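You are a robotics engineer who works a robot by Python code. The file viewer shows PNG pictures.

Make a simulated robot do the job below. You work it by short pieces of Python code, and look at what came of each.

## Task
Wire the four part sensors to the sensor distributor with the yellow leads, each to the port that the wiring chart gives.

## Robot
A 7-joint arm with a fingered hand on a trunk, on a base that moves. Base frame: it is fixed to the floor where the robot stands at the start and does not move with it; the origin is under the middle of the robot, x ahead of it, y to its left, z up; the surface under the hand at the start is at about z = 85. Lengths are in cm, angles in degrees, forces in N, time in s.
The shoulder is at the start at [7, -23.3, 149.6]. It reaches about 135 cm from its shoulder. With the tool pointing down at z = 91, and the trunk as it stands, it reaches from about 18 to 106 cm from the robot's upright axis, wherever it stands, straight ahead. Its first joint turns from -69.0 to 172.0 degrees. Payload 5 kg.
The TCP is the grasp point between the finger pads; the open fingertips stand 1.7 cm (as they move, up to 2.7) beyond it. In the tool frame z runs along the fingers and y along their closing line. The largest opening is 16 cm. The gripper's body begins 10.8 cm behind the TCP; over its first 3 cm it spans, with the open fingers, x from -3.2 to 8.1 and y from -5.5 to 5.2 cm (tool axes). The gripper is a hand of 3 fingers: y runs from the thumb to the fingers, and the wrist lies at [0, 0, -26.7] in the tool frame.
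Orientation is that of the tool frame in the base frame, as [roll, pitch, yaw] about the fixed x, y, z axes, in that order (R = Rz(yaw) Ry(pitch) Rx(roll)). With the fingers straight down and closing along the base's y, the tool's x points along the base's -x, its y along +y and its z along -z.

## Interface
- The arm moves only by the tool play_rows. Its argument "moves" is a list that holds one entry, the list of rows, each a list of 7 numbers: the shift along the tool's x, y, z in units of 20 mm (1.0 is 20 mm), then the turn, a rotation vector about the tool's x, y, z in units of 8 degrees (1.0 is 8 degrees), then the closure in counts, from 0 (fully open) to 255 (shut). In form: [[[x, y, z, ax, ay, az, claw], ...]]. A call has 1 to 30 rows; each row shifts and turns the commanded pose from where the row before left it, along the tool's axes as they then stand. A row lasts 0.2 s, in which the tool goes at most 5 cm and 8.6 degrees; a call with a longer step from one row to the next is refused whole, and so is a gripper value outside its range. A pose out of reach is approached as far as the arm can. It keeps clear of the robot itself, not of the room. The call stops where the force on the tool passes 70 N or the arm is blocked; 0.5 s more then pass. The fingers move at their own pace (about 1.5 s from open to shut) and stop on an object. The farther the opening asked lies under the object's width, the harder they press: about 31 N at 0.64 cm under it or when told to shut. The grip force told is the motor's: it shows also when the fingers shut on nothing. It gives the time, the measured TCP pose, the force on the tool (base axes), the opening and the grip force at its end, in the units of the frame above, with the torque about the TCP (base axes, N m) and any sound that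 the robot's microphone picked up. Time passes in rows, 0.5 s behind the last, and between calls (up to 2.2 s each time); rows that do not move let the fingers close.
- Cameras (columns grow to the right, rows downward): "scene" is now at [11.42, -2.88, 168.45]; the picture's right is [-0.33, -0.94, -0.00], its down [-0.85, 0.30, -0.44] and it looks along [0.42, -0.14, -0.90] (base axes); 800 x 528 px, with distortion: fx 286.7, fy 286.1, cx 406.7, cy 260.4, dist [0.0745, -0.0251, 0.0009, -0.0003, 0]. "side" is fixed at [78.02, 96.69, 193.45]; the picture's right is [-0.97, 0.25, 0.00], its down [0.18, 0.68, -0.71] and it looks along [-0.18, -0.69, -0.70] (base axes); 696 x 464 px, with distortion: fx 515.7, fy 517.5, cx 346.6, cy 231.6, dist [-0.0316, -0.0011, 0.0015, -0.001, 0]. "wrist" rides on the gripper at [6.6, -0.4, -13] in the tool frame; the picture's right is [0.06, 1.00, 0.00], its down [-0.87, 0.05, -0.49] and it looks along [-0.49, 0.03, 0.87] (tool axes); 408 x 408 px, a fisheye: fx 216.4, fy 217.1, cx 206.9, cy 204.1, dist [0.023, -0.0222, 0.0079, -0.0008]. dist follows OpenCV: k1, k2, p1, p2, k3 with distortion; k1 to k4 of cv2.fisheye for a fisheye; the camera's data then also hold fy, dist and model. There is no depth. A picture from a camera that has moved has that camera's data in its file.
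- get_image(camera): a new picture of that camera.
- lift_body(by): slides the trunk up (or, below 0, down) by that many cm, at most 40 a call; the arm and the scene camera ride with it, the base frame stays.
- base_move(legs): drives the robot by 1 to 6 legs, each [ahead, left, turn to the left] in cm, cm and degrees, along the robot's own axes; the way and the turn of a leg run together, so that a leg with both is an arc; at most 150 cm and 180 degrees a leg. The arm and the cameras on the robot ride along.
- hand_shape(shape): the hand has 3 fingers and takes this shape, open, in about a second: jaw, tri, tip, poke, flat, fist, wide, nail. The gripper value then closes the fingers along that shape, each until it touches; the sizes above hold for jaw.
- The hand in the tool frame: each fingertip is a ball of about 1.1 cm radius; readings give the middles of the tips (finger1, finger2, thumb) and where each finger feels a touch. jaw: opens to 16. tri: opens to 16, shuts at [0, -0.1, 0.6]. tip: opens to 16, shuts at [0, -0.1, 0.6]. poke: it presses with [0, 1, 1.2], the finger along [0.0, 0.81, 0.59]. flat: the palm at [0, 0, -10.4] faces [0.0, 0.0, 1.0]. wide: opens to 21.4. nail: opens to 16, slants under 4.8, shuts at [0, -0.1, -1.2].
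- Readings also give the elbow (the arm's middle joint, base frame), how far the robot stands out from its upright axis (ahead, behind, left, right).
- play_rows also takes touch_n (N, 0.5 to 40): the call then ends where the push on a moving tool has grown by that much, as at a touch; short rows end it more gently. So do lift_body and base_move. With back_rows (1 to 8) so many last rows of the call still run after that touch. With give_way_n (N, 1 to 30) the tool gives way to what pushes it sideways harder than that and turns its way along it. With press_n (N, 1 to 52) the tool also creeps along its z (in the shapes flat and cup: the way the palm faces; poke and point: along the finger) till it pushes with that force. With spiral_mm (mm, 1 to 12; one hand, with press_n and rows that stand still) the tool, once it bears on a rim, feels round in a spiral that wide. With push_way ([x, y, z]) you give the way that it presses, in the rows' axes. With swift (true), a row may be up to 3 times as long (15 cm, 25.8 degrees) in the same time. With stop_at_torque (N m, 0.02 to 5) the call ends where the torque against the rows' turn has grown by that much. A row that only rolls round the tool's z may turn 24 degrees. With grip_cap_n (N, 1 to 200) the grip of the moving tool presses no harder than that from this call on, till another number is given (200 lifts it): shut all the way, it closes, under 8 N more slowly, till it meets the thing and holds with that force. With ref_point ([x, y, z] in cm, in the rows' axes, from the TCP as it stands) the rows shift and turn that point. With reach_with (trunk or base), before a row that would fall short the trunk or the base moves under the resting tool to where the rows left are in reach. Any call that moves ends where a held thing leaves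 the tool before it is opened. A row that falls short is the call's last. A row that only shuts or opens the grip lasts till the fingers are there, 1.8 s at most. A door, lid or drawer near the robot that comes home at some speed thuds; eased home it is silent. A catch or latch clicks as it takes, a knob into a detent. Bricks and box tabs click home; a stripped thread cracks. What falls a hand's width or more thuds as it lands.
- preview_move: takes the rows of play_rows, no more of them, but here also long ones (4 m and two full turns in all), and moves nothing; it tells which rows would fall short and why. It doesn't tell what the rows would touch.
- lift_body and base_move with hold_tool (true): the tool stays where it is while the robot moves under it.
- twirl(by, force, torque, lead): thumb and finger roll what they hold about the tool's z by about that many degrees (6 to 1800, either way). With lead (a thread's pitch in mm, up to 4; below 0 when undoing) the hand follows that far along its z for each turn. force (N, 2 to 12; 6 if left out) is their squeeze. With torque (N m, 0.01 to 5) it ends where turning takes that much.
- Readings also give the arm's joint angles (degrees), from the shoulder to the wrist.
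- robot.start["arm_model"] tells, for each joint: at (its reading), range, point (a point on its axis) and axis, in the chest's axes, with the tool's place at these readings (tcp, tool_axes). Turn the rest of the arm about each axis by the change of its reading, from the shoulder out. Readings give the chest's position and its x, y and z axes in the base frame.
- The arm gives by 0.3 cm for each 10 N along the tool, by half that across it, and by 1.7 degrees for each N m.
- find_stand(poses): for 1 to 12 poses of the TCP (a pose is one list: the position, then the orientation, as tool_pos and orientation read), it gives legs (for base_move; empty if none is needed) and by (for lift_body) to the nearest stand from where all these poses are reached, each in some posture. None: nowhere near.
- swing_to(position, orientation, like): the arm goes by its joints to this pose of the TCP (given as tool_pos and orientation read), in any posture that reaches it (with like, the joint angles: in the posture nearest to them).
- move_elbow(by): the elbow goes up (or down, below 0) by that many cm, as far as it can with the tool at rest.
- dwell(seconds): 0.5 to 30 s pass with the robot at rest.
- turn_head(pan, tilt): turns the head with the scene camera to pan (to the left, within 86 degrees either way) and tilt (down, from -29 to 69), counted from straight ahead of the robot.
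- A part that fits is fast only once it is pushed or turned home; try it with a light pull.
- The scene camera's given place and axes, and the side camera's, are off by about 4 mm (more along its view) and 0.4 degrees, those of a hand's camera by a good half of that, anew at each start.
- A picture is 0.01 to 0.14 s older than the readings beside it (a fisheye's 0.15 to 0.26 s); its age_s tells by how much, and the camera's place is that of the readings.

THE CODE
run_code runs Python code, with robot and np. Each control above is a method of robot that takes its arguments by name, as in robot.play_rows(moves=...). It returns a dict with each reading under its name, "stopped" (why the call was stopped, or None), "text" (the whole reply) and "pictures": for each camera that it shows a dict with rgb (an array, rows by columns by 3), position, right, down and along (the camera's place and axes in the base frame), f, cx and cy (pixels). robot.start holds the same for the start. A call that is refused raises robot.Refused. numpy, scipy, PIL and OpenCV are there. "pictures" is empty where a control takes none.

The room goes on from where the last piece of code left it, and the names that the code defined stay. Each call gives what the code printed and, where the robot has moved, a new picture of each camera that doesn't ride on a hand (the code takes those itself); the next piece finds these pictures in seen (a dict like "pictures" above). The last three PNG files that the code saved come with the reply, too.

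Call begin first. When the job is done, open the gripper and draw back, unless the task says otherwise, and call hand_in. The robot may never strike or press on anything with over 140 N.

Request:
begin()

```text
The code runs in /workdir/runs/start0.
t: 0.0
tool_pos: [44.05, -44.38, 112.62]
orientation: [-180.0, 0.0, 180.0]
wrist_force: [0.1, 0.4, -0.1]
moment: [-0.03, 0.0, 0.01]
opening: 15.98
gripper_force: 0.0
shape: jaw
fingertips: [[1.49, 9.01, 0.76], [-1.5, 8.94, 0.72], [0.0, -9.25, 0.5]]
joint angles: [-27.2, 141.0, -9.7, 141.3, -28.5, 0.2, 60.3]
elbow: [30.06, -59.16, 186.31]
trunk travel left (down, up): [-88.6, 5.4]
robot x, y, heading: [-0.01, 0.14, 0.2]
stands out: [51.1, 28.0, 28.0, 69.8]
chest position: [0.44, -0.71, 149.56]
chest axes: [[1.0, 0.0, -0.0028], [0.0, 1.0, 0.0048], [0.0028, -0.0048, 1.0]]
head pan, tilt: [-19.2, 63.6]
at 0 s; pictures: scene, side
```

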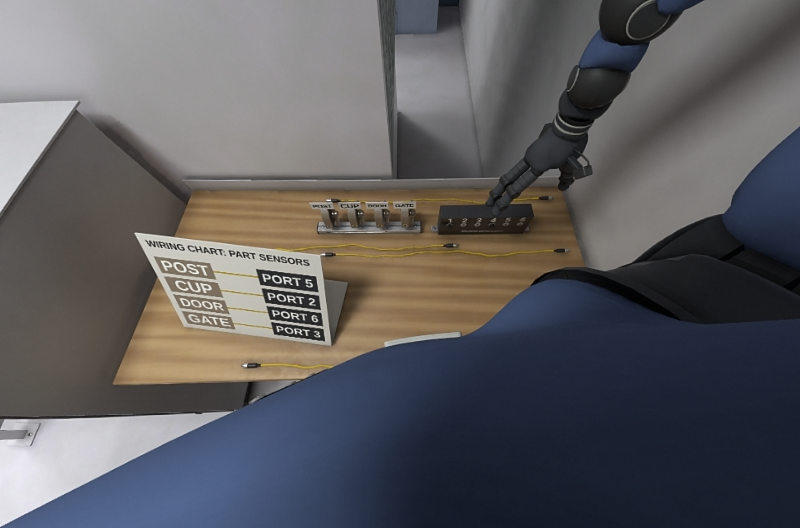

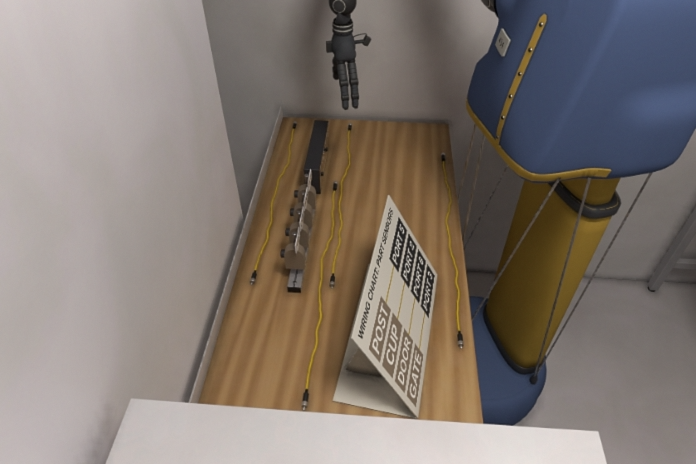

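```python
import cv2, json
from PIL import Image
print({k:(v if k!='pictures' else None) for k,v in robot.start.items()})
for k,p in robot.start['pictures'].items():
    print(k,{a:b for a,b in p.items() if a!='rgb'})
w=robot.get_image(camera='wrist')
print(w.keys()); print(w['text'])
pw=w['pictures']['wrist']
print({a:b for a,b in pw.items() if a!='rgb'})
def save(name,rgb,box=None,s=3):
    im=Image.fromarray(np.asarray(rgb).astype(np.uint8))
    if box: im=im.crop(box)
    im=im.resize((int(im.width*s),int(im.height*s)),Image.BICUBIC)
    im.save(name)
save('w.png',pw['rgb'],s=2)
save('s.png',robot.start['pictures']['scene']['rgb'],(290,170,590,280),4)
save('d.png',robot.start['pictures']['side']['rgb'],(220,100,480,420),3.5)
```

```text
{'stopped': None, 'text': 't: 0.0\ntool_pos: [44.05, -44.38, 112.62]\norientation: [-180.0, 0.0, 180.0]\nwrist_force: [0.1, 0.4, -0.1]\nmoment: [-0.03, 0.0, 0.01]\nopening: 15.98\ngripper_force: 0.0\nshape: jaw\nfingertips: [[1.49, 9.01, 0.76], [-1.5, 8.94, 0.72], [0.0, -9.25, 0.5]]\njoint angles: [-27.2, 141.0, -9.7, 141.3, -28.5, 0.2, 60.3]\nelbow: [30.06, -59.16, 186.31]\ntrunk travel left (down, up): [-88.6, 5.4]\nrobot x, y, heading: [-0.01, 0.14, 0.2]\nstands out: [51.1, 28.0, 28.0, 69.8]\nchest position: [0.44, -0.71, 149.56]\nchest axes: [[1.0, 0.0, -0.0028], [0.0, 1.0, 0.0048], [0.0028, -0.0048, 1.0]]\nhead pan, tilt: [-19.2, 63.6]', 't': 0.0, 'tool_pos': [44.05, -44.38, 112.62], 'orientation': [-180.0, 0.0, 180.0], 'wrist_force': [0.1, 0.4, -0.1], 'moment': [-0.03, 0.0, 0.01], 'opening': 15.98, 'gripper_force': 0.0, 'shape': 'jaw', 'fingertips': [[1.49, 9.01, 0.76], [-1.5, 8.94, 0.72], [0.0, -9.25, 0.5]], 'joint angles': [-27.2, 141.0, -9.7, 141.3, -28.5, 0.2, 60.3], 'elbow': [30.06, -59.16, 186.31], 'trunk travel left (down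, up)': [-88.6, 5.4], 'robot x, y, heading': [-0.01, 0.14, 0.2], 'stands out': [51.1, 28.0, 28.0, 69.8], 'chest position': [0.44, -0.71, 149.56], 'chest axes': [[1.0, 0.0, -0.0028], [0.0, 1.0, 0.0048], [0.0028, -0.0048, 1.0]], 'head pan, tilt': [-19.2, 63.6], 'pictures': None, 'arm_model': {'at': [-27.17, 141.05, -9.68, 141.32, -28.47, 0.21, 60.32], 'range': [[-66.0, 170.0], [-23.0, 147.0], [-147.0, 147.0], [2.0, 144.0], [-84.0, 84.0], [-115.0, 115.0], [-172.0, 172.0]], 'point': [[6.58, -13.81, 0.14], [6.58, -22.6, 0.18], [12.53, -33.14, 11.91], [29.54, -58.22, 37.22], [43.13, -42.92, -0.12], [43.21, -43.02, -9.54], [43.24, -43.06, -15.04]], 'axis': [[0.0, -1.0, 0.0048], [-0.891, 0.0022, 0.4541], [0.3531, -0.6253, 0.6959], [0.4311, 0.7689, 0.4721], [0.8689, -0.4949, 0.0125], [0.495, 0.8689, -0.0051], [0.0051, -0.0088, -0.9999]], 'slides': [False, False, False, False, False, False, False], 'tcp': [43.35, -43.25, -36.21], 'tool_axes': [[-1.0, -0.0002, -0.0051], [-0.0002, 1.0, -0.0088], [0.0051, -0.0088, -0.9999]]}}
scene {'position': array([ 11.42,  -2.88, 168.45]), 'right': array([-0.3285, -0.9445, -0.0036]), 'down': array([-0.8471,  0.2963, -0.4411]), 'along': array([ 0.4177, -0.1418, -0.8974]), 'f': 286.7, 'cx': 406.7, 'cy': 260.4, 'fy': 286.1, 'dist': array([ 0.0745, -0.0251,  0.0009, -0.0003,  0.    ]), 'model': 'radial', 'age_s': 0.093}
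wrist {'position': array([ 37.36, -44.73, 125.72]), 'right': array([-6.23e-02,  9.98e-01,  7.00e-04]), 'down': array([0.8695, 0.054 , 0.491 ]), 'along': array([ 0.49  ,  0.0312, -0.8712]), 'f': 216.4, 'cx': 206.9, 'cy': 204.1, 'fy': 217.1, 'dist': array([ 0.023 , -0.0222,  0.0079, -0.0008]), 'model': 'fisheye', 'age_s': 0.206}
side {'position': array([ 78.02,  96.69, 193.45]), 'right': array([-0.9685,  0.2489,  0.    ]), 'down': array([ 0.1752,  0.6818, -0.7102]), 'along': array([-0.1768, -0.6878, -0.704 ]), 'f': 515.7, 'cx': 346.6, 'cy': 231.6, 'fy': 517.5, 'dist': array([-0.0316, -0.0011,  0.0015, -0.001 ,  0.    ]), 'model': 'radial', 'age_s': 0.091}
dict_keys(['stopped', 'text', 'taken', 'pictures'])
taken
{'position': array([ 37.36, -44.73, 125.72]), 'right': array([-6.23e-02,  9.98e-01,  7.00e-04]), 'down': array([0.8695, 0.054 , 0.491 ]), 'along': array([ 0.49  ,  0.0312, -0.8712]), 'f': 216.4, 'cx': 206.9, 'cy': 204.1, 'fy': 217.1, 'dist': array([ 0.023 , -0.0222,  0.0079, -0.0008]), 'model': 'fisheye', 'age_s': 0.206}
at 0 s; pictures: w.png, s.png, d.png
```

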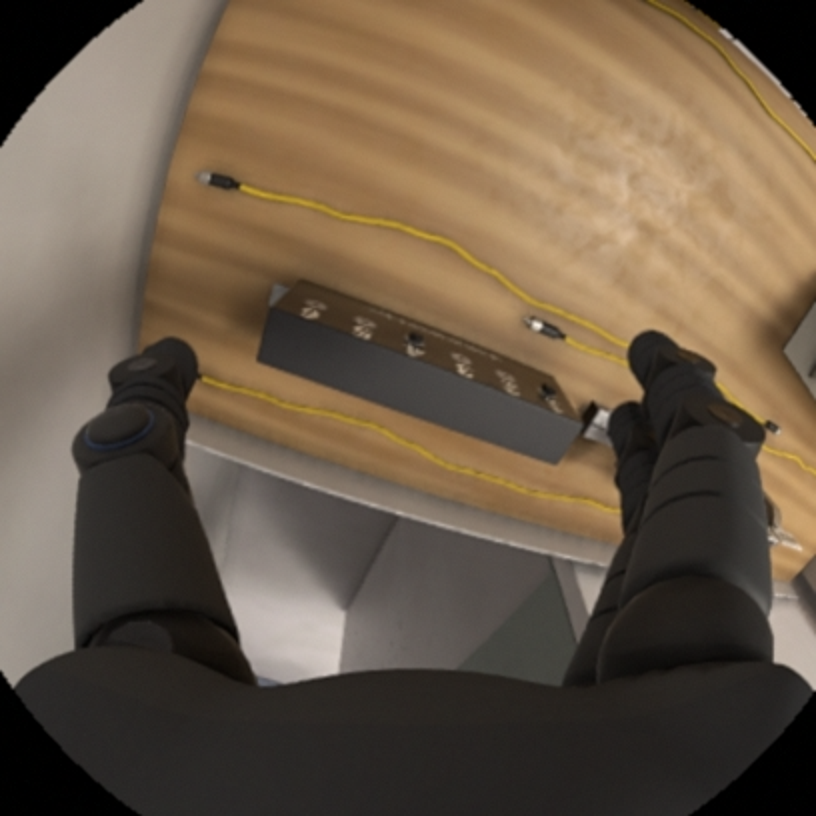

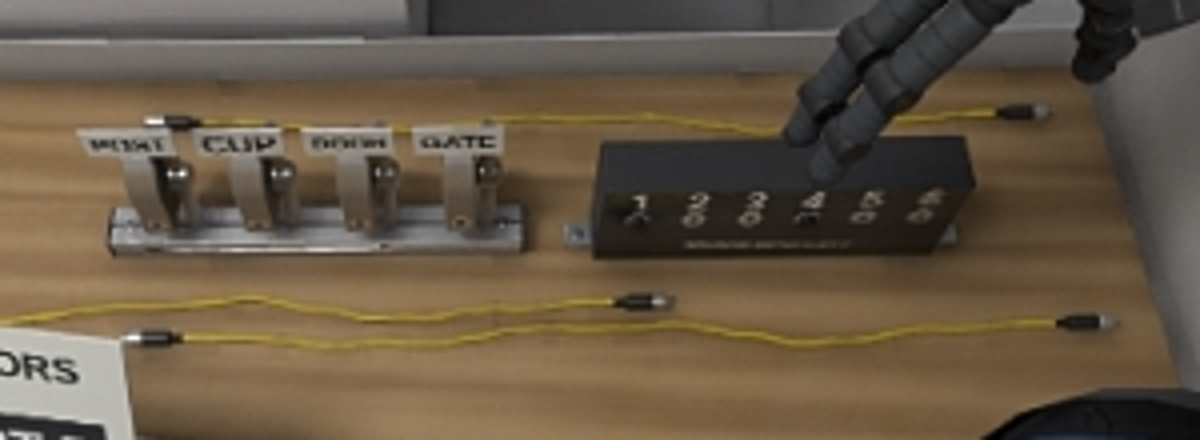

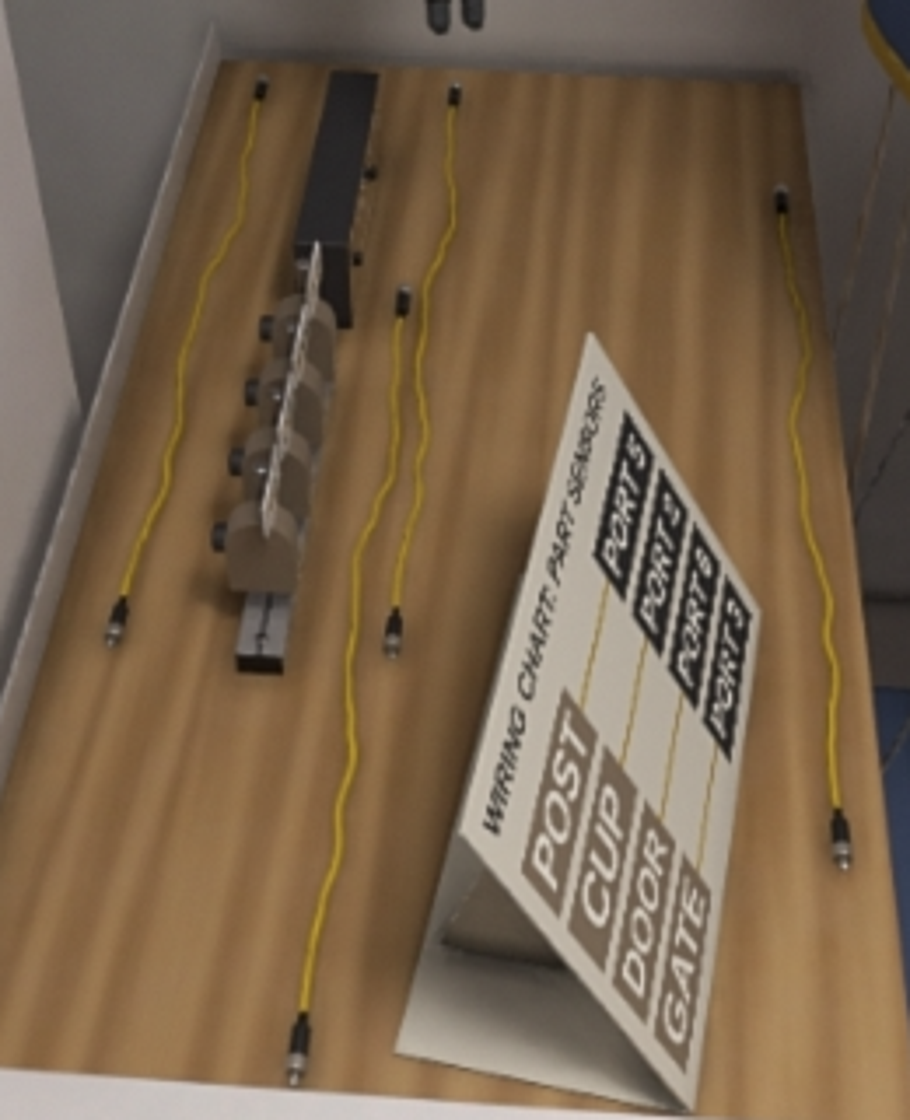

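```python
from scipy.spatial.transform import Rotation as Rot
np.set_printoptions(precision=2,suppress=True,linewidth=160)
def camR(p): return np.array([p['right'],p['down'],p['along']]).T
def Kof(p): return np.array([[p['f'],0,p['cx']],[0,p.get('fy',p['f']),p['cy']],[0,0,1.]])
def ray(p,u,v):
    pts=np.array([[[u,v]]],float)
    if p['model']=='fisheye':
        x,y=(u-p['cx'])/p['f'],(v-p['cy'])/p['fy']
        td=np.hypot(x,y); k=p['dist']; t=td
        for _ in range(20):
            f=t*(1+k[0]*t**2+k[1]*t**4+k[2]*t**6+k[3]*t**8)-td
            t-=f/(1+3*k[0]*t**2+5*k[1]*t**4+7*k[2]*t**6+9*k[3]*t**8)
        d=np.array([np.sin(t)*x/max(td,1e-9),np.sin(t)*y/max(td,1e-9),np.cos(t)])
    else:
        q=cv2.undistortPointsIter(pts,Kof(p),np.array(p['dist']),None,None,(3,50,1e-9))[0,0]
        d=np.array([q[0],q[1],1.])
    d=camR(p)@d
    return d/np.linalg.norm(d)
def proj(p,X):
    X=np.asarray(X,float)
    c=(X.reshape(-1,3)-p['position'])@camR(p)
    if p['model']=='fisheye':
        r=np.hypot(c[:,0],c[:,1]); t=np.arctan2(r,c[:,2]); k=p['dist']
        td=t*(1+k[0]*t**2+k[1]*t**4+k[2]*t**6+k[3]*t**8)
        o=np.stack([p['cx']+p['f']*td*c[:,0]/np.maximum(r,1e-9),p['cy']+p['fy']*td*c[:,1]/np.maximum(r,1e-9)],1)
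    else:
        k=p['dist']; x=c[:,0]/c[:,2]; y=c[:,1]/c[:,2]; r2=x*x+y*y
        m=1+k[0]*r2+k[1]*r2**2+k[4]*r2**3
        o=np.stack([p['cx']+p['f']*(x*m+2*k[2]*x*y+k[3]*(r2+2*x*x)),p['cy']+p['fy']*(y*m+k[2]*(r2+2*y*y)+2*k[3]*x*y)],1)
    return o.reshape(X.shape[:-1]+(2,))
def onz(p,u,v,z):
    d=ray(p,u,v); return p['position']+d*(z-p['position'][2])/d[2]
def tri(obs):
    A=np.zeros((3,3));b=np.zeros(3)
    for p,u,v in obs:
        d=ray(p,u,v); M=np.eye(3)-np.outer(d,d); A+=M; b+=M@p['position']
    X=np.linalg.solve(A,b)
    return X,[np.round(proj(p,X)-[u,v],1).tolist() for p,u,v in obs]
S0=robot.start['pictures']['scene'];D0=robot.start['pictures']['side'];W0=pw
s=lambda x,y:(S0,290+x/4-.5,170+y/4-.5)
d=lambda x,y:(D0,220+x/3.5-.5,100+y/3.5-.5)
ww=lambda x,y:(W0,x/2-.5,y/2-.5)
print('A right',tri([s(1085,322),d(454,97),ww(222,181)]))
print('B right',tri([s(640,302),d(403,303),ww(548,330)]))
print('A left',tri([s(157,339),d(394,625)]))
print('back left',tri([s(178,122),d(119,615)]))
print('back right',tri([s(1020,112),d(261,92)]))
print('cap1',tri([s(636,222),d(358,259),ww(548,390)]))
print('cap4',tri([s(806,222),d(372,173),ww(416,340)]))
print('box top front right',tri([s(975,187),d(378,73),ww(272,306)]))
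print('box top back right',tri([s(966,137),d(331,72),ww(258,360)]))
print('box top back left',tri([s(602,142),d(297,243),ww(558,463)]))
print('box top front left',tri([s(597,193),d(351,245),ww(582,424)]))
print('front left plug',tri([(S0,251,365),d(841,830)]))
print('front right plug',onz(*d(782,200),85.5))
print('B left plug',onz(*d(298,1040),85.5))
print('chart top', tri([(S0,135,233),d(461,833)]),tri([(S0,320,255),d(590,333)]))
print('chart bottom', tri([(S0,184,327),d(692,1112)]),tri([(S0,331,346),d(759,612)]))
print('chart back',onz(*d(395,1052),85),onz(S0,348,282,85))
for q in [(113,384),(193,191),(565,190)]: print('table',onz(S0,*q,85))
print(onz(*d(800,84),85),onz(*d(220,62),85))
```

```text
A right (array([ 36.61, -62.81,  85.8 ]), [[-1.8, 2.2], [-1.5, -1.5], [-0.7, -0.6]])
B right (array([ 49.94, -30.59,  85.81]), [[-0.7, 2.0], [-1.8, -1.4], [0.1, -0.1]])
A left (array([59.68,  7.42, 85.92]), [[-0.6, 1.8], [-1.8, -1.1]])
back left (array([80.27,  0.96, 85.94]), [[-0.6, 1.8], [-1.9, -1.5]])
back right (array([ 56.4 , -68.86,  85.97]), [[-1.3, 2.4], [-1.4, -1.8]])
cap1 (array([ 53.98, -31.28,  91.31]), [[-0.4, 2.5], [-2.1, -1.5], [0.7, 0.2]])
cap4 (array([ 49.78, -43.76,  91.43]), [[-0.9, 1.8], [-1.8, -1.5], [0.4, -1.2]])
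box top front right (array([ 46.38, -54.86,  95.2 ]), [[-1.1, 2.2], [-1.3, -1.5], [-0.0, 0.1]])
box top back right (array([ 50.81, -56.47,  95.1 ]), [[-1.6, 2.2], [-1.3, -1.7], [-0.5, -0.4]])
box top back left (array([ 59.53, -30.16,  95.1 ]), [[-0.6, 2.7], [-1.8, -1.6], [0.3, 0.7]])
box top front left (array([ 55.25, -28.5 ,  94.99]), [[0.9, 2.5], [-2.6, -0.9], [2.3, 0.3]])
front left plug (array([33.65, 33.74, 85.99]), [[-1.3, 2.4], [-2.5, -0.7]])
front right plug [  9.08 -36.31  85.5 ]
B left plug [73.16 39.84 85.5 ]
chart top (array([ 63.99,  43.41, 111.27]), [[-1.4, 2.5], [-2.9, -1.5]]) (array([ 44.9 ,   6.21, 111.55]), [[-1.1, 2.8], [-2.3, -1.4]])
chart bottom (array([50.63, 50.34, 85.27]), [[-1.3, 2.0], [-2.5, -0.9]]) (array([31.47, 12.98, 85.31]), [[-0.7, 1.9], [-1.8, -0.6]])
chart back [67.25 41.95 85.  ] [49.21  3.68 85.  ]
table [41.75 66.86 85.  ]
table [101.43  46.58  85.  ]
table [ 58.18 -79.01  85.  ]
[ -1.1  -56.05  85.  ] [ 59.22 -75.94  85.  ]
at 0 s; pictures: none, as the robot has not moved
```

```python
TH=np.radians(-18.5)
RT=np.array([[np.cos(TH),-np.sin(TH),0],[np.sin(TH),np.cos(TH),0],[0,0,1]])
def T(x): return np.asarray(x,float)@RT      # base->table
def B(x): return np.asarray(x,float)@RT.T    # table->base
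last=robot.start
ims=[];HP={}
for pan,tilt in [(-80,45),(70,50),(-50,0),(-19,45)]:
    r=robot.turn_head(pan=pan,tilt=tilt)
    p=robot.get_image(camera='scene')['pictures']['scene']; HP[(pan,tilt)]=p
    ims.append(p['rgb'])
last=r
print(r['text'])
save('h.png',np.vstack([np.hstack(ims[:2]),np.hstack(ims[2:])]),s=1)
```

```text
t: 8.4
tool_pos: [44.04, -44.35, 112.63]
orientation: [179.9, -0.1, 180.0]
wrist_force: [-0.3, -0.3, 0.7]
moment: [-0.01, 0.02, 0.0]
opening: 15.98
gripper_force: 0.1
shape: jaw
fingertips: [[1.49, 9.01, 0.76], [-1.5, 8.94, 0.72], [0.0, -9.25, 0.5]]
joint angles: [-27.1, 141.0, -9.7, 141.3, -28.5, 0.3, 60.3]
elbow: [30.06, -59.16, 186.31]
trunk travel left (down, up): [-88.6, 5.4]
robot x, y, heading: [-0.01, 0.14, 0.2]
stands out: [51.1, 28.0, 28.0, 69.8]
chest position: [0.44, -0.71, 149.56]
chest axes: [[1.0, 0.0, -0.0028], [0.0, 1.0, 0.0048], [0.0028, -0.0048, 1.0]]
head pan, tilt: [-19.0, 45.1]
at 8 s; pictures: scene, side, h.png
```

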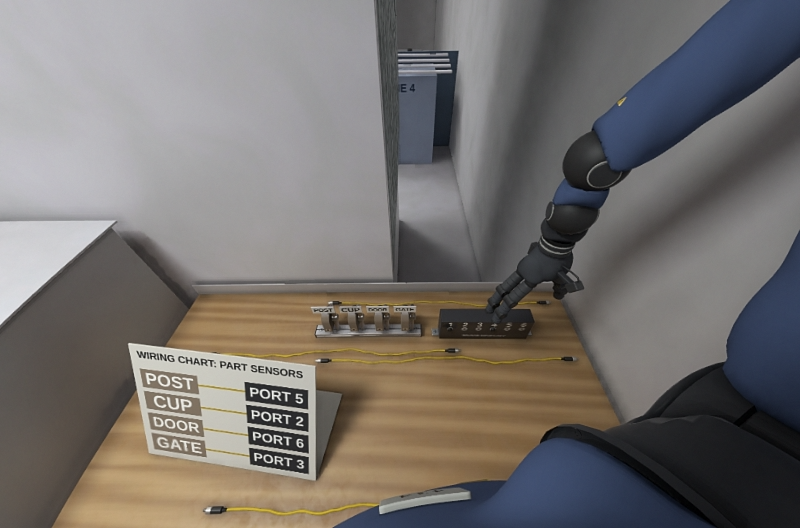

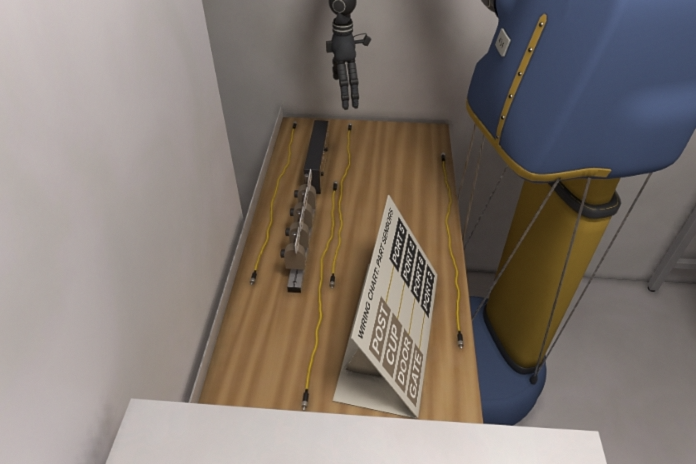

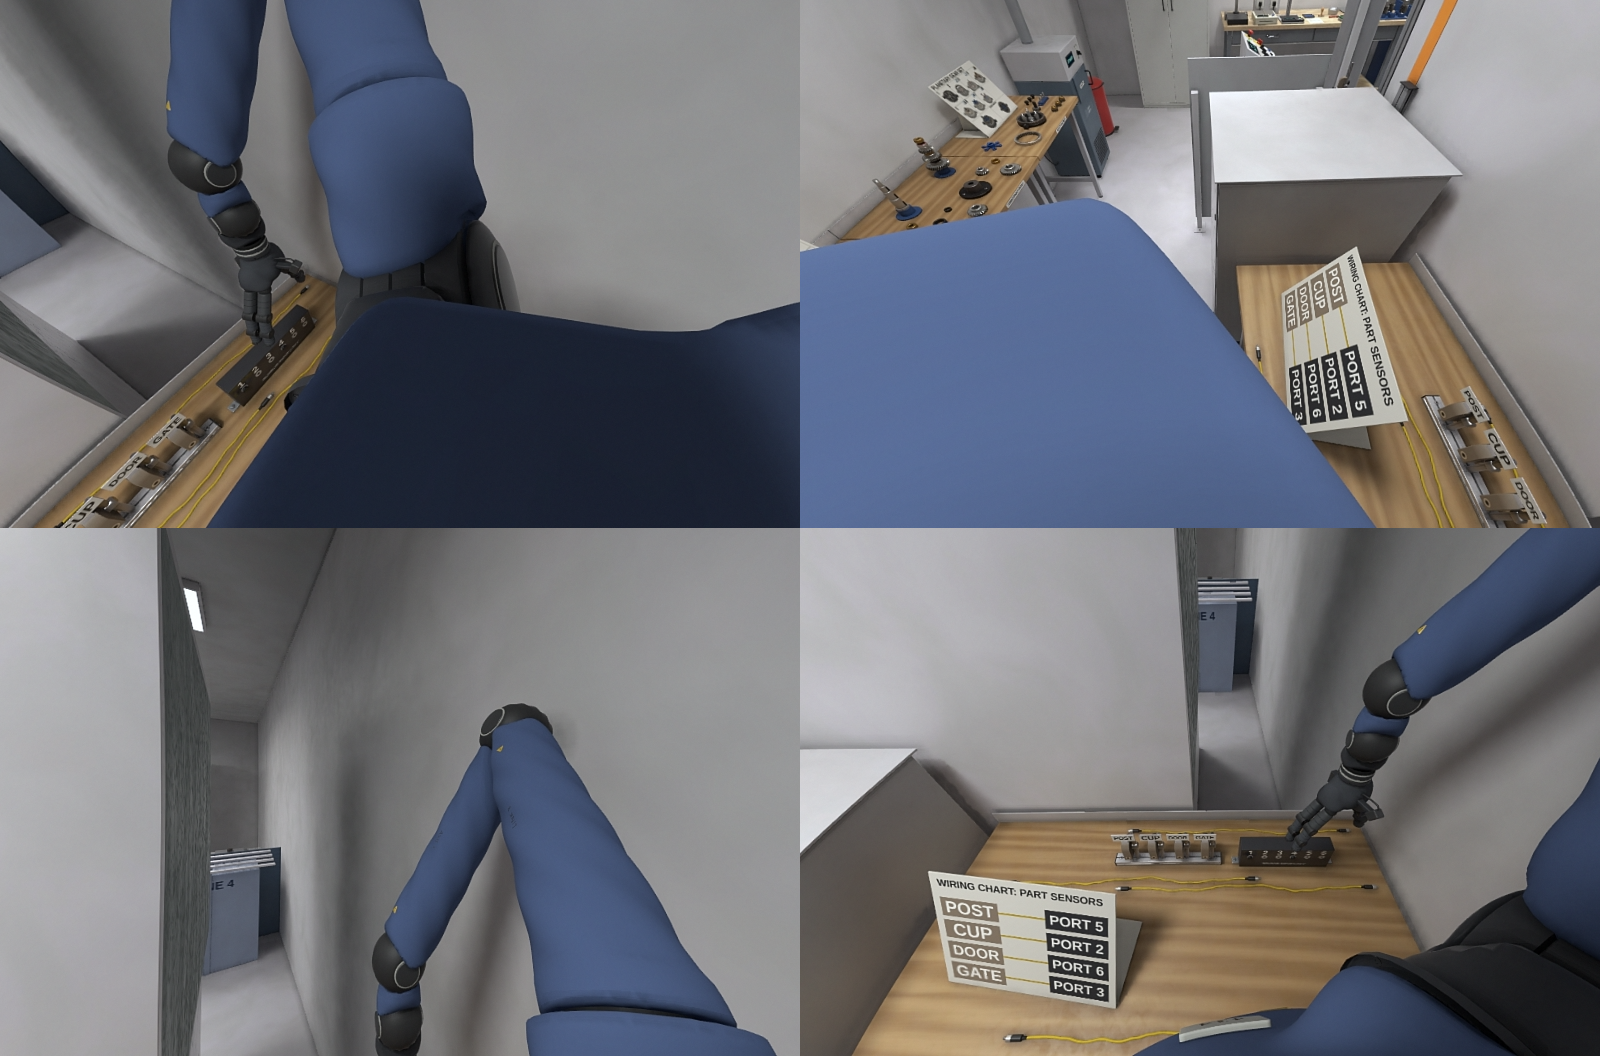

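```python
p=HP[(70,50)]
print('gear table',T(onz(p,210,205,85)),T(onz(p,275,98,85)),'cabinet foot',T(onz(p,400,232,0)))
g=B([-4,22,0])
r=robot.base_move(legs=[[g[0],g[1],0],[0,0,-18.7]])
last=r
print(r['text'])
print(T(r['tool_pos']),T(r['elbow']))
```

```text
gear table [-80.98 116.47  85.  ] [-83.   235.86  85.  ] cabinet foot [  3.6  184.85   0.  ]
t: 11.2
tool_pos: [30.87, -34.08, 112.6]
orientation: [179.8, -0.1, 161.5]
wrist_force: [0.5, 0.1, -0.5]
moment: [0.03, 0.01, 0.01]
opening: 15.99
gripper_force: 0.1
shape: jaw
fingertips: [[1.54, 9.0, 0.59], [-1.47, 9.0, 0.59], [0.0, -9.25, 0.5]]
joint angles: [-27.3, 141.1, -9.5, 141.2, -28.5, 0.4, 60.4]
elbow: [12.93, -43.64, 186.5]
trunk travel left (down, up): [-88.6, 5.4]
robot x, y, heading: [3.42, 22.06, -18.5]
stands out: [51.3, 28.0, 28.0, 69.7]
chest position: [3.45, 21.11, 149.61]
chest axes: [[0.948, -0.3183, -0.0033], [0.3183, 0.948, 0.0042], [0.0018, -0.005, 1.0]]
head pan, tilt: [-19.0, 45.1]
[ 40.09 -22.52 112.6 ] [ 26.11 -37.28 186.5 ]
at 11 s; pictures: scene, side
```

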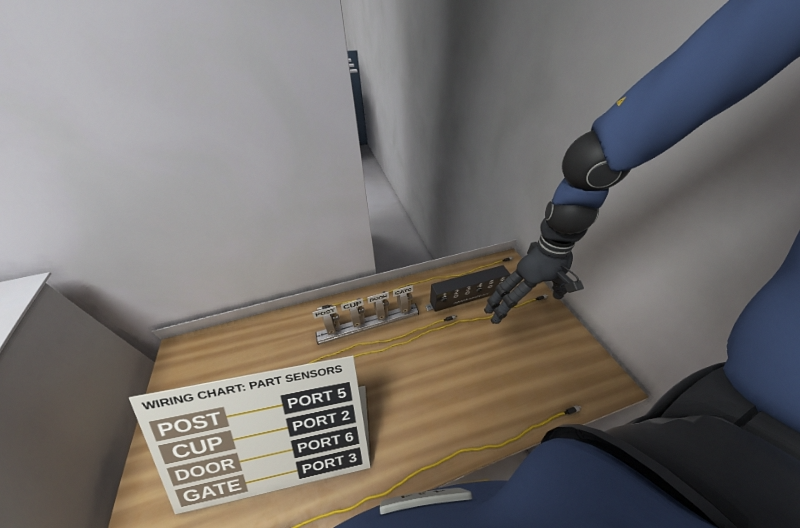

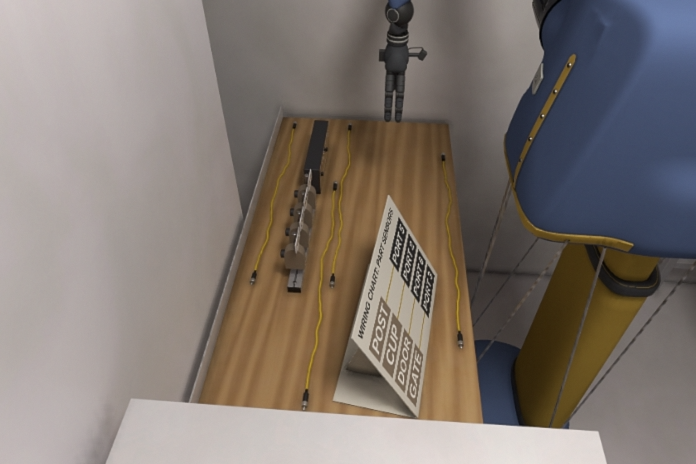

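```python
def pose(r=None):
    r=r or last
    return T(r['tool_pos']), RT.T@Rot.from_euler('xyz',r['orientation'],degrees=True).as_matrix()
R0=np.diag([-1.,1,-1])
def Rz(a): return Rot.from_euler('z',a,degrees=True).as_matrix()
def Ry(a): return Rot.from_euler('y',a,degrees=True).as_matrix()
def Rx(a): return Rot.from_euler('x',a,degrees=True).as_matrix()
def ori(yaw=0,tilt=0,roll=0): return Rz(yaw)@Ry(-tilt)@Rx(roll)@R0
claw=0
def mkrows(wps,step=3.0,ang=7.0,c=None,start=None):
    p,R=start if start is not None else pose()
    c=claw if c is None else c
    rows=[]
    for q,Q in wps:
        q=np.array(p if q is None else q,float); Q=R if Q is None else Q
        rv=Rot.from_matrix(R.T@Q).as_rotvec(degrees=True)
        n=max(1,int(np.ceil(max(np.linalg.norm(q-p)/step,np.linalg.norm(rv)/ang)-1e-6)))
        dp=(q-p)/n; dR=Rot.from_rotvec(rv/n,degrees=True).as_matrix()
        for i in range(n):
            rows.append([float(x) for x in list(R.T@dp/2)+list(rv/n/8)]+[c]); R=R@dR
        p=q
    return rows
def st(r=None,tag=''):
    r=r or last; p,R=pose(r)
    e=Rot.from_matrix(R@R0.T).as_euler('ZYX',degrees=True)*[1,-1,1]
    print(tag,'p',p,'ytr',e.round(1),'F',T(r['wrist_force']).round(1),'M',T(r['moment']),'op',r['opening'],'g',r['gripper_force'],'elb',T(r['elbow']).round(0),'J',np.round(r['joint angles']).astype(int).tolist(),'STOP:'+str(r['stopped']) if r['stopped'] else '')
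    known=('t:','tool_pos','orientation','wrist_force','moment','opening','gripper_force','shape','fingertips','joint angles','elbow','trunk travel','robot x','stands out','chest','head pan')
    ex=[l for l in r['text'].split('\n') if not l.startswith(known)]
    if ex: print('    ',' | '.join(ex))
def play(rows,quiet=False,**kw):
    global last
    for i in range(0,len(rows),30):
        last=robot.play_rows(moves=[rows[i:i+30]],**kw)
        if last['stopped']: break
    if not quiet: st()
    return last
def go(p=None,R=None,step=3.0,ang=7.0,**kw): return play(mkrows([(p,R)],step,ang),**kw)
def prev(wps):
    rows=mkrows(wps,10,20); r=robot.preview_move(moves=[rows]); print(r['text']); return r
def pic(cam='wrist'):
    p=dict(robot.get_image(camera=cam)['pictures'][cam])
    for k in ('position','right','down','along'): p[k]=T(p[k])
    p['tool']=pose()
    return p
prev([([45,-22,106],ori(0,40)),([54,-22,96],ori(0,45))])
go([45,-22,108],ori(0,40))
p1=pic(); save('w.png',p1['rgb'],s=2)
```

```text
would fall short: row 2, 3, 4 (row 2: joint 2, 4 at its end (1 is at the shoulder); short by 2.7 cm and 14.0 degrees; another posture of the arm reaches the last pose; with reach_with the robot looks for a place from which the rows are in reach)
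fingertips at the last pose, as now bent (base frame): [[46.4, -29.2, 94.7], [48.4, -29.9, 96.8], [41.5, -46.8, 95.8]]
 p [ 41.63 -22.35 111.31] ytr [-0.  11.1  0.2] F [-0.4 -0.1 -0.3] M [ 0.02  0.03 -0.01] op 15.99 g 0.1 elb [ 22. -43. 182.] J [-25, 132, -11, 144, -29, -14, 57] 
     out of reach, approached as far as the arm can: row 2 (row 2: joint 4 at its end (1 is at the shoulder); short by 0.3 cm and 2.0 degrees) | joints allow a turn about the tool's z of: [110.0, -220.0]
at 12 s; pictures: scene, side, w.png
```

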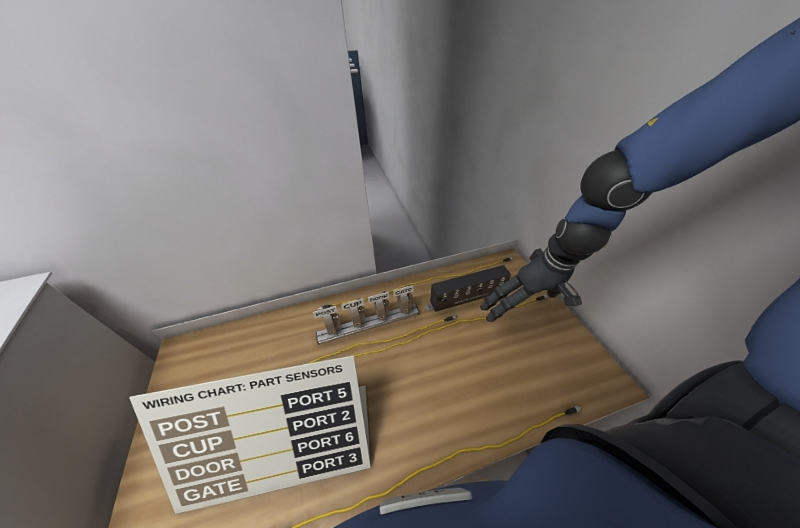

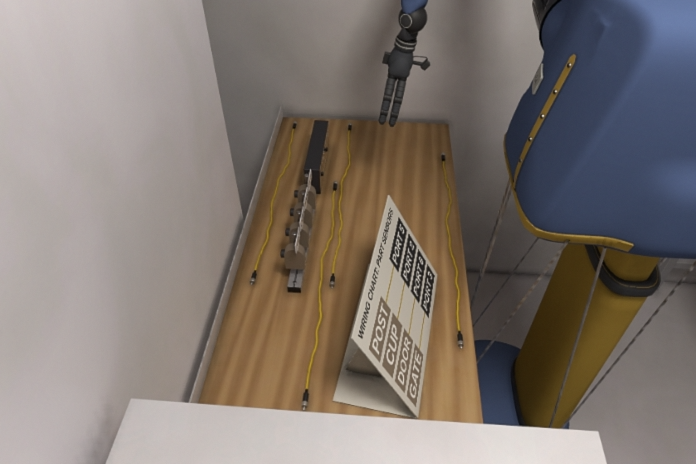

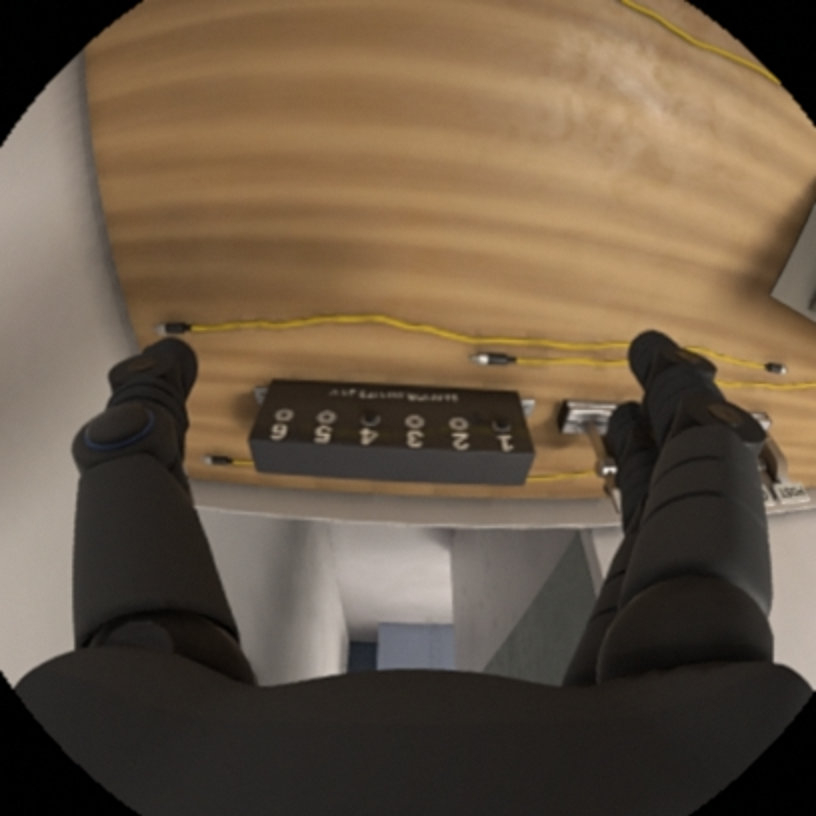

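```python
AM=robot.start['arm_model']
Jat=np.array(AM['at']);Jr=np.array(AM['range']);Jp=np.array(AM['point']);Ja=np.array(AM['axis']);Ja=Ja/np.linalg.norm(Ja,axis=1)[:,None]
def chest(r=None):
    r=r or last
    return T(r['chest position']), RT.T@np.array(r['chest axes']).T
def fk(q,ch=None):
    cp,cR=ch or chest()
    R=np.eye(3);t=np.zeros(3);pts=[]
    for i in range(7):
        pts.append(R@Jp[i]+t)
        Ri=Rot.from_rotvec(Ja[i]*np.radians(q[i]-Jat[i])).as_matrix()
        t=R@(Jp[i]-Ri@Jp[i])+t; R=R@Ri
    return cp+cR@(R@np.array(AM['tcp'])+t), cR@R@np.array(AM['tool_axes']).T, cp+np.array(pts)@cR.T
print(fk(last['joint angles']),pose())
last=robot.base_move(legs=[[-20,0,0]],hold_tool=True); st()
print(last['text'])
prev([([50,-22,104],ori(0,40)),([55,-22,96],ori(0,45))])
```

```text
(array([ 41.27, -21.84, 111.81]), array([[-0.98, -0.  ,  0.2 ],
       [-0.  ,  1.  ,  0.  ],
       [-0.2 ,  0.  , -0.98]]), array([[  3.11,   7.29, 149.64],
       [  3.11,  -1.5 , 149.64],
       [  7.89, -13.92, 159.98],
       [ 22.18, -43.37, 182.07],
       [ 36.13, -23.12, 147.31],
       [ 36.04, -21.86, 137.97],
       [ 37.12, -21.85, 132.58]])) (array([ 41.63, -22.35, 111.31]), array([[-0.98, -0.  ,  0.19],
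       [ 0.  ,  1.  ,  0.  ],
       [-0.19,  0.  , -0.98]]))
 p [ 41.22 -22.6  111.25] ytr [-0.2 11.2  0.3] F [-0.3  0.1  0. ] M [ 0.   -0.01  0.02] op 15.99 g 0.1 elb [ 13. -37. 181.] J [-39, 140, 5, 123, -28, 1, 60] 
t: 16.9
tool_pos: [31.92, -34.51, 111.25]
orientation: [179.7, 11.2, 161.3]
wrist_force: [-0.2, 0.2, 0.0]
moment: [0.0, -0.01, 0.02]
opening: 15.99
gripper_force: 0.1
shape: jaw
fingertips: [[1.54, 9.0, 0.59], [-1.47, 9.0, 0.59], [0.0, -9.25, 0.5]]
joint angles: [-38.9, 140.5, 4.6, 123.3, -27.9, 0.6, 60.1]
elbow: [0.54, -39.2, 181.11]
trunk travel left (down, up): [-88.7, 5.3]
robot x, y, heading: [-15.94, 28.44, -18.5]
stands out: [68.3, 28.0, 28.0, 69.5]
chest position: [-15.62, 27.44, 149.72]
chest axes: [[0.9476, -0.3194, -0.0036], [0.3194, 0.9476, 0.0049], [0.0019, -0.0058, 1.0]]
head pan, tilt: [-19.0, 45.1]
every row is in reach
fingertips at the last pose, as now bent (base frame): [[47.4, -29.4, 94.8], [49.4, -30.1, 96.9], [42.6, -47.0, 95.9]]
at 17 s; pictures: scene, side
```

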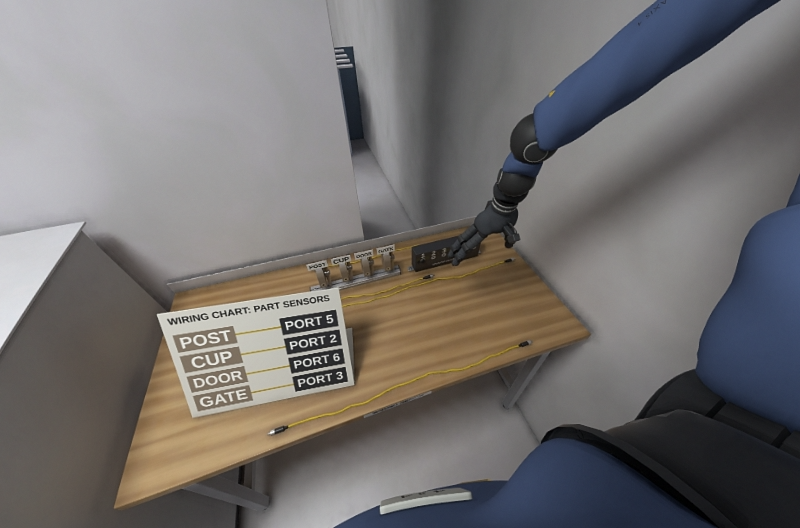

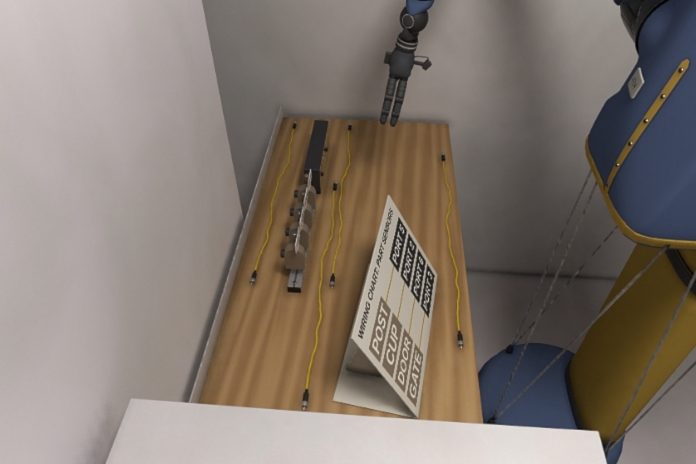

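```python
go([50,-20,104],ori(0,35))
go([55,-18,96],ori(0,40))
p2=pic()
def saver(name,p,box=None,s=2,rot=True):
    im=Image.fromarray(p['rgb'])
    if box: im=im.crop(box)
    im=im.resize((int(im.width*s),int(im.height*s)),Image.BICUBIC)
    im.save(name)
saver('w.png',p2,s=2.5)
```

```text
p [ 49.93 -19.85 104.16] ytr [ 0.  34.8 -0.1] F [-0.3  0.8  0.2] M [ 0.03  0.   -0.02] op 15.99 g 0.1 elb [ 16. -43. 168.] J [-55, 131, 15, 122, -18, -31, 51] 
     joints allow a turn about the tool's z of: [130.0, -230.0]
 p [ 54.96 -18.18  96.09] ytr [-0.1 40.  -0. ] F [-1.1 -1.   0.4] M [0.03 0.01 0.06] op 15.99 g 0.1 elb [ 26. -35. 165.] J [-66, 144, 10, 114, 0, -37, 52] 
     joints allow a turn about the tool's z of: [120.0, -220.0]
at 20 s; pictures: scene, side, w.png
```

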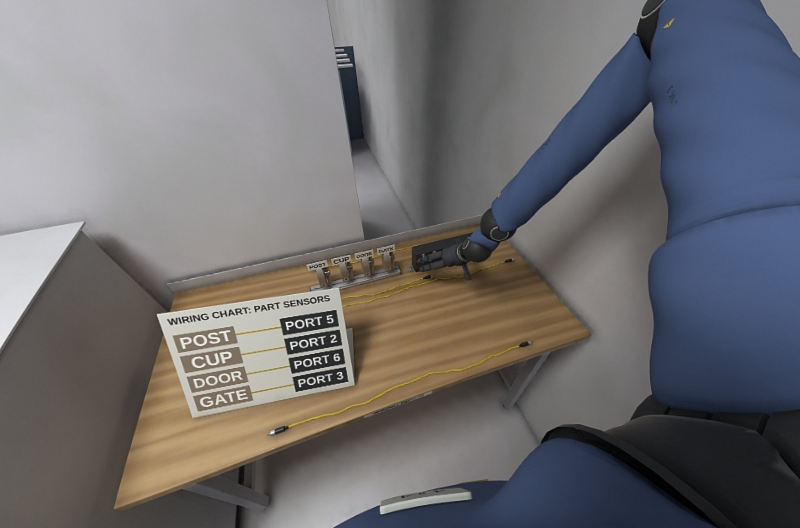

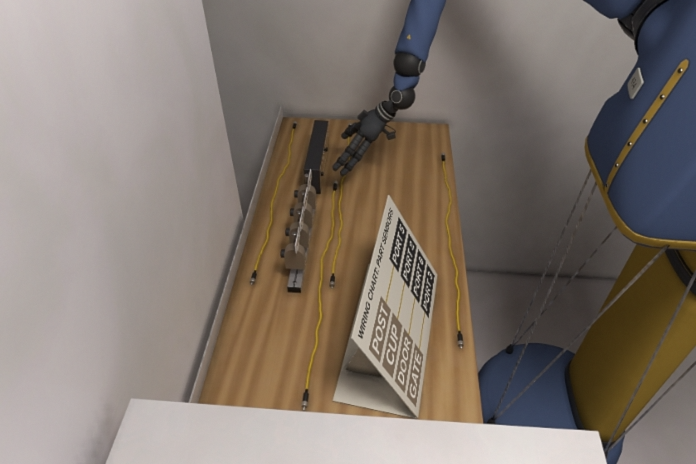

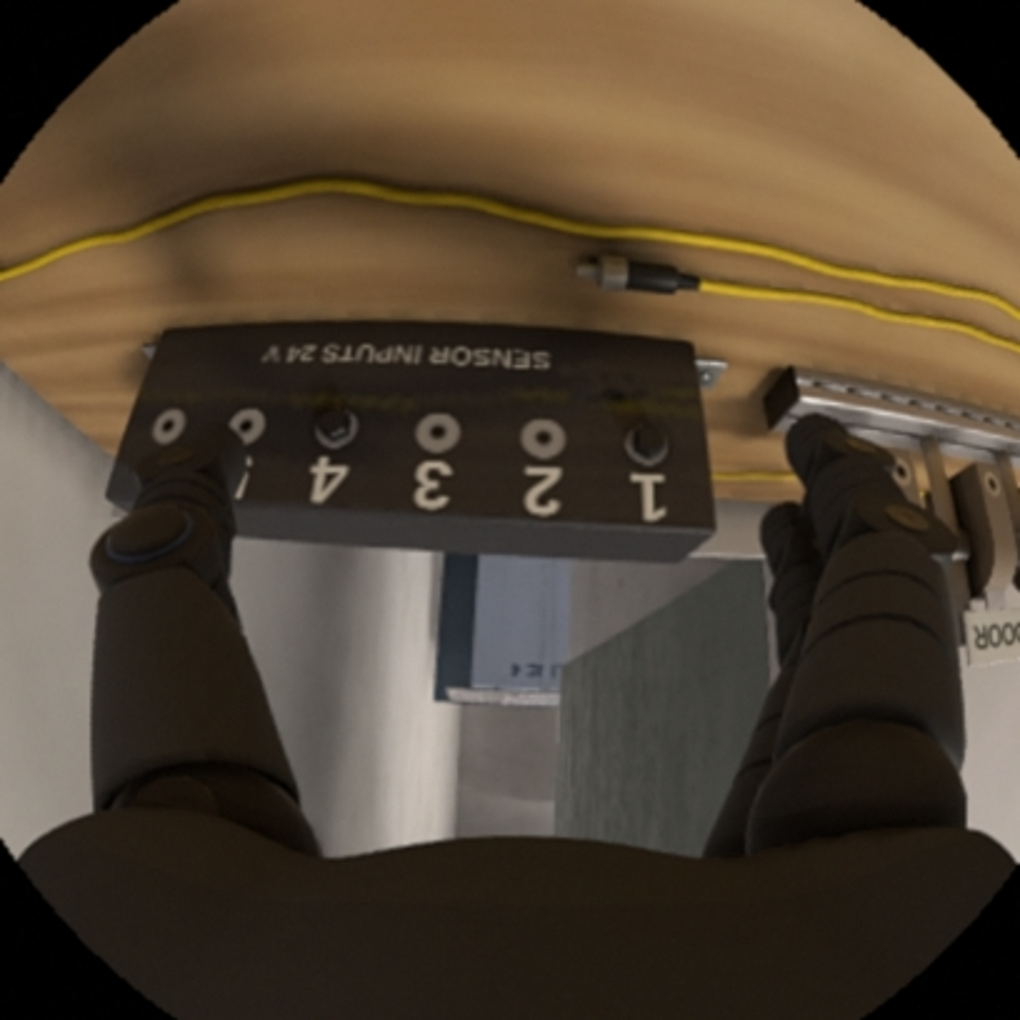

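```python
go([56,-26,93],ori(0,45))
p3=pic()
go([56,-14,91],ori(0,40))
p4=pic()
go([55,-10,98],ori(0,40))
go([55,5,96],ori(0,40))
p5=pic()
saver('a.png',p3,s=2.5);saver('b.png',p4,s=2.5);saver('c.png',p5,s=2.5)
```

```text
p [ 55.25 -20.03  95.54] ytr [-0.2 41.3  0.3] F [-0.5 -0.1  0. ] M [ 0.04 -0.04  0.07] op 15.99 g 0.0 elb [ 27. -32. 166.] J [-66, 146, 4, 112, 7, -37, 52] 
     out of reach, approached as far as the arm can: row 1 (row 1: joint 1, 2 at its end (1 is at the shoulder); short by 0.9 cm and 1.0 degrees) | joints allow a turn about the tool's z of: [120.0, -220.0]
 p [ 54.98 -19.85  95.53] ytr [-0.2 41.3  0.3] F [ 0.4 -0.1  0.2] M [ 0.   -0.03 -0.02] op 15.99 g 0.0 elb [ 27. -32. 166.] J [-66, 146, 4, 113, 7, -37, 52] 
     out of reach, approached as far as the arm can: row 1 (row 1: joint 1, 2 at its end (1 is at the shoulder); short by 2.5 cm and 0.0 degrees) | joints allow a turn about the tool's z of: [120.0, -220.0]
 p [ 55.39 -12.6   97.51] ytr [-0.1 40.1  0.3] F [ 0.5 -0.7  0.7] M [ 0.02 -0.03  0.  ] op 15.99 g 0.1 elb [ 28. -31. 165.] J [-66, 147, 14, 116, -6, -39, 58] 
     out of reach, approached as far as the arm can: row 4 (row 4: joint 1, 2 at its end (1 is at the shoulder); short by 2.6 cm and 0.0 degrees) | joints allow a turn about the tool's z of: [110.0, -230.0]
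 p [ 55.19 -12.36  97.7 ] ytr [-0.2 40.   0.4] F [0.5 0.4 0.1] M [0.02 0.01 0.03] op 15.99 g 0.0 elb [ 27. -32. 166.] J [-66, 147, 14, 116, -6, -40, 58] 
     out of reach, approached as far as the arm can: row 1 (row 1: joint 1, 2 at its end (1 is at the shoulder); short by 2.7 cm and 0.0 degrees) | joints allow a turn about the tool's z of: [110.0, -230.0]
at 24 s; pictures: scene, side, a.png, b.png, c.png
```

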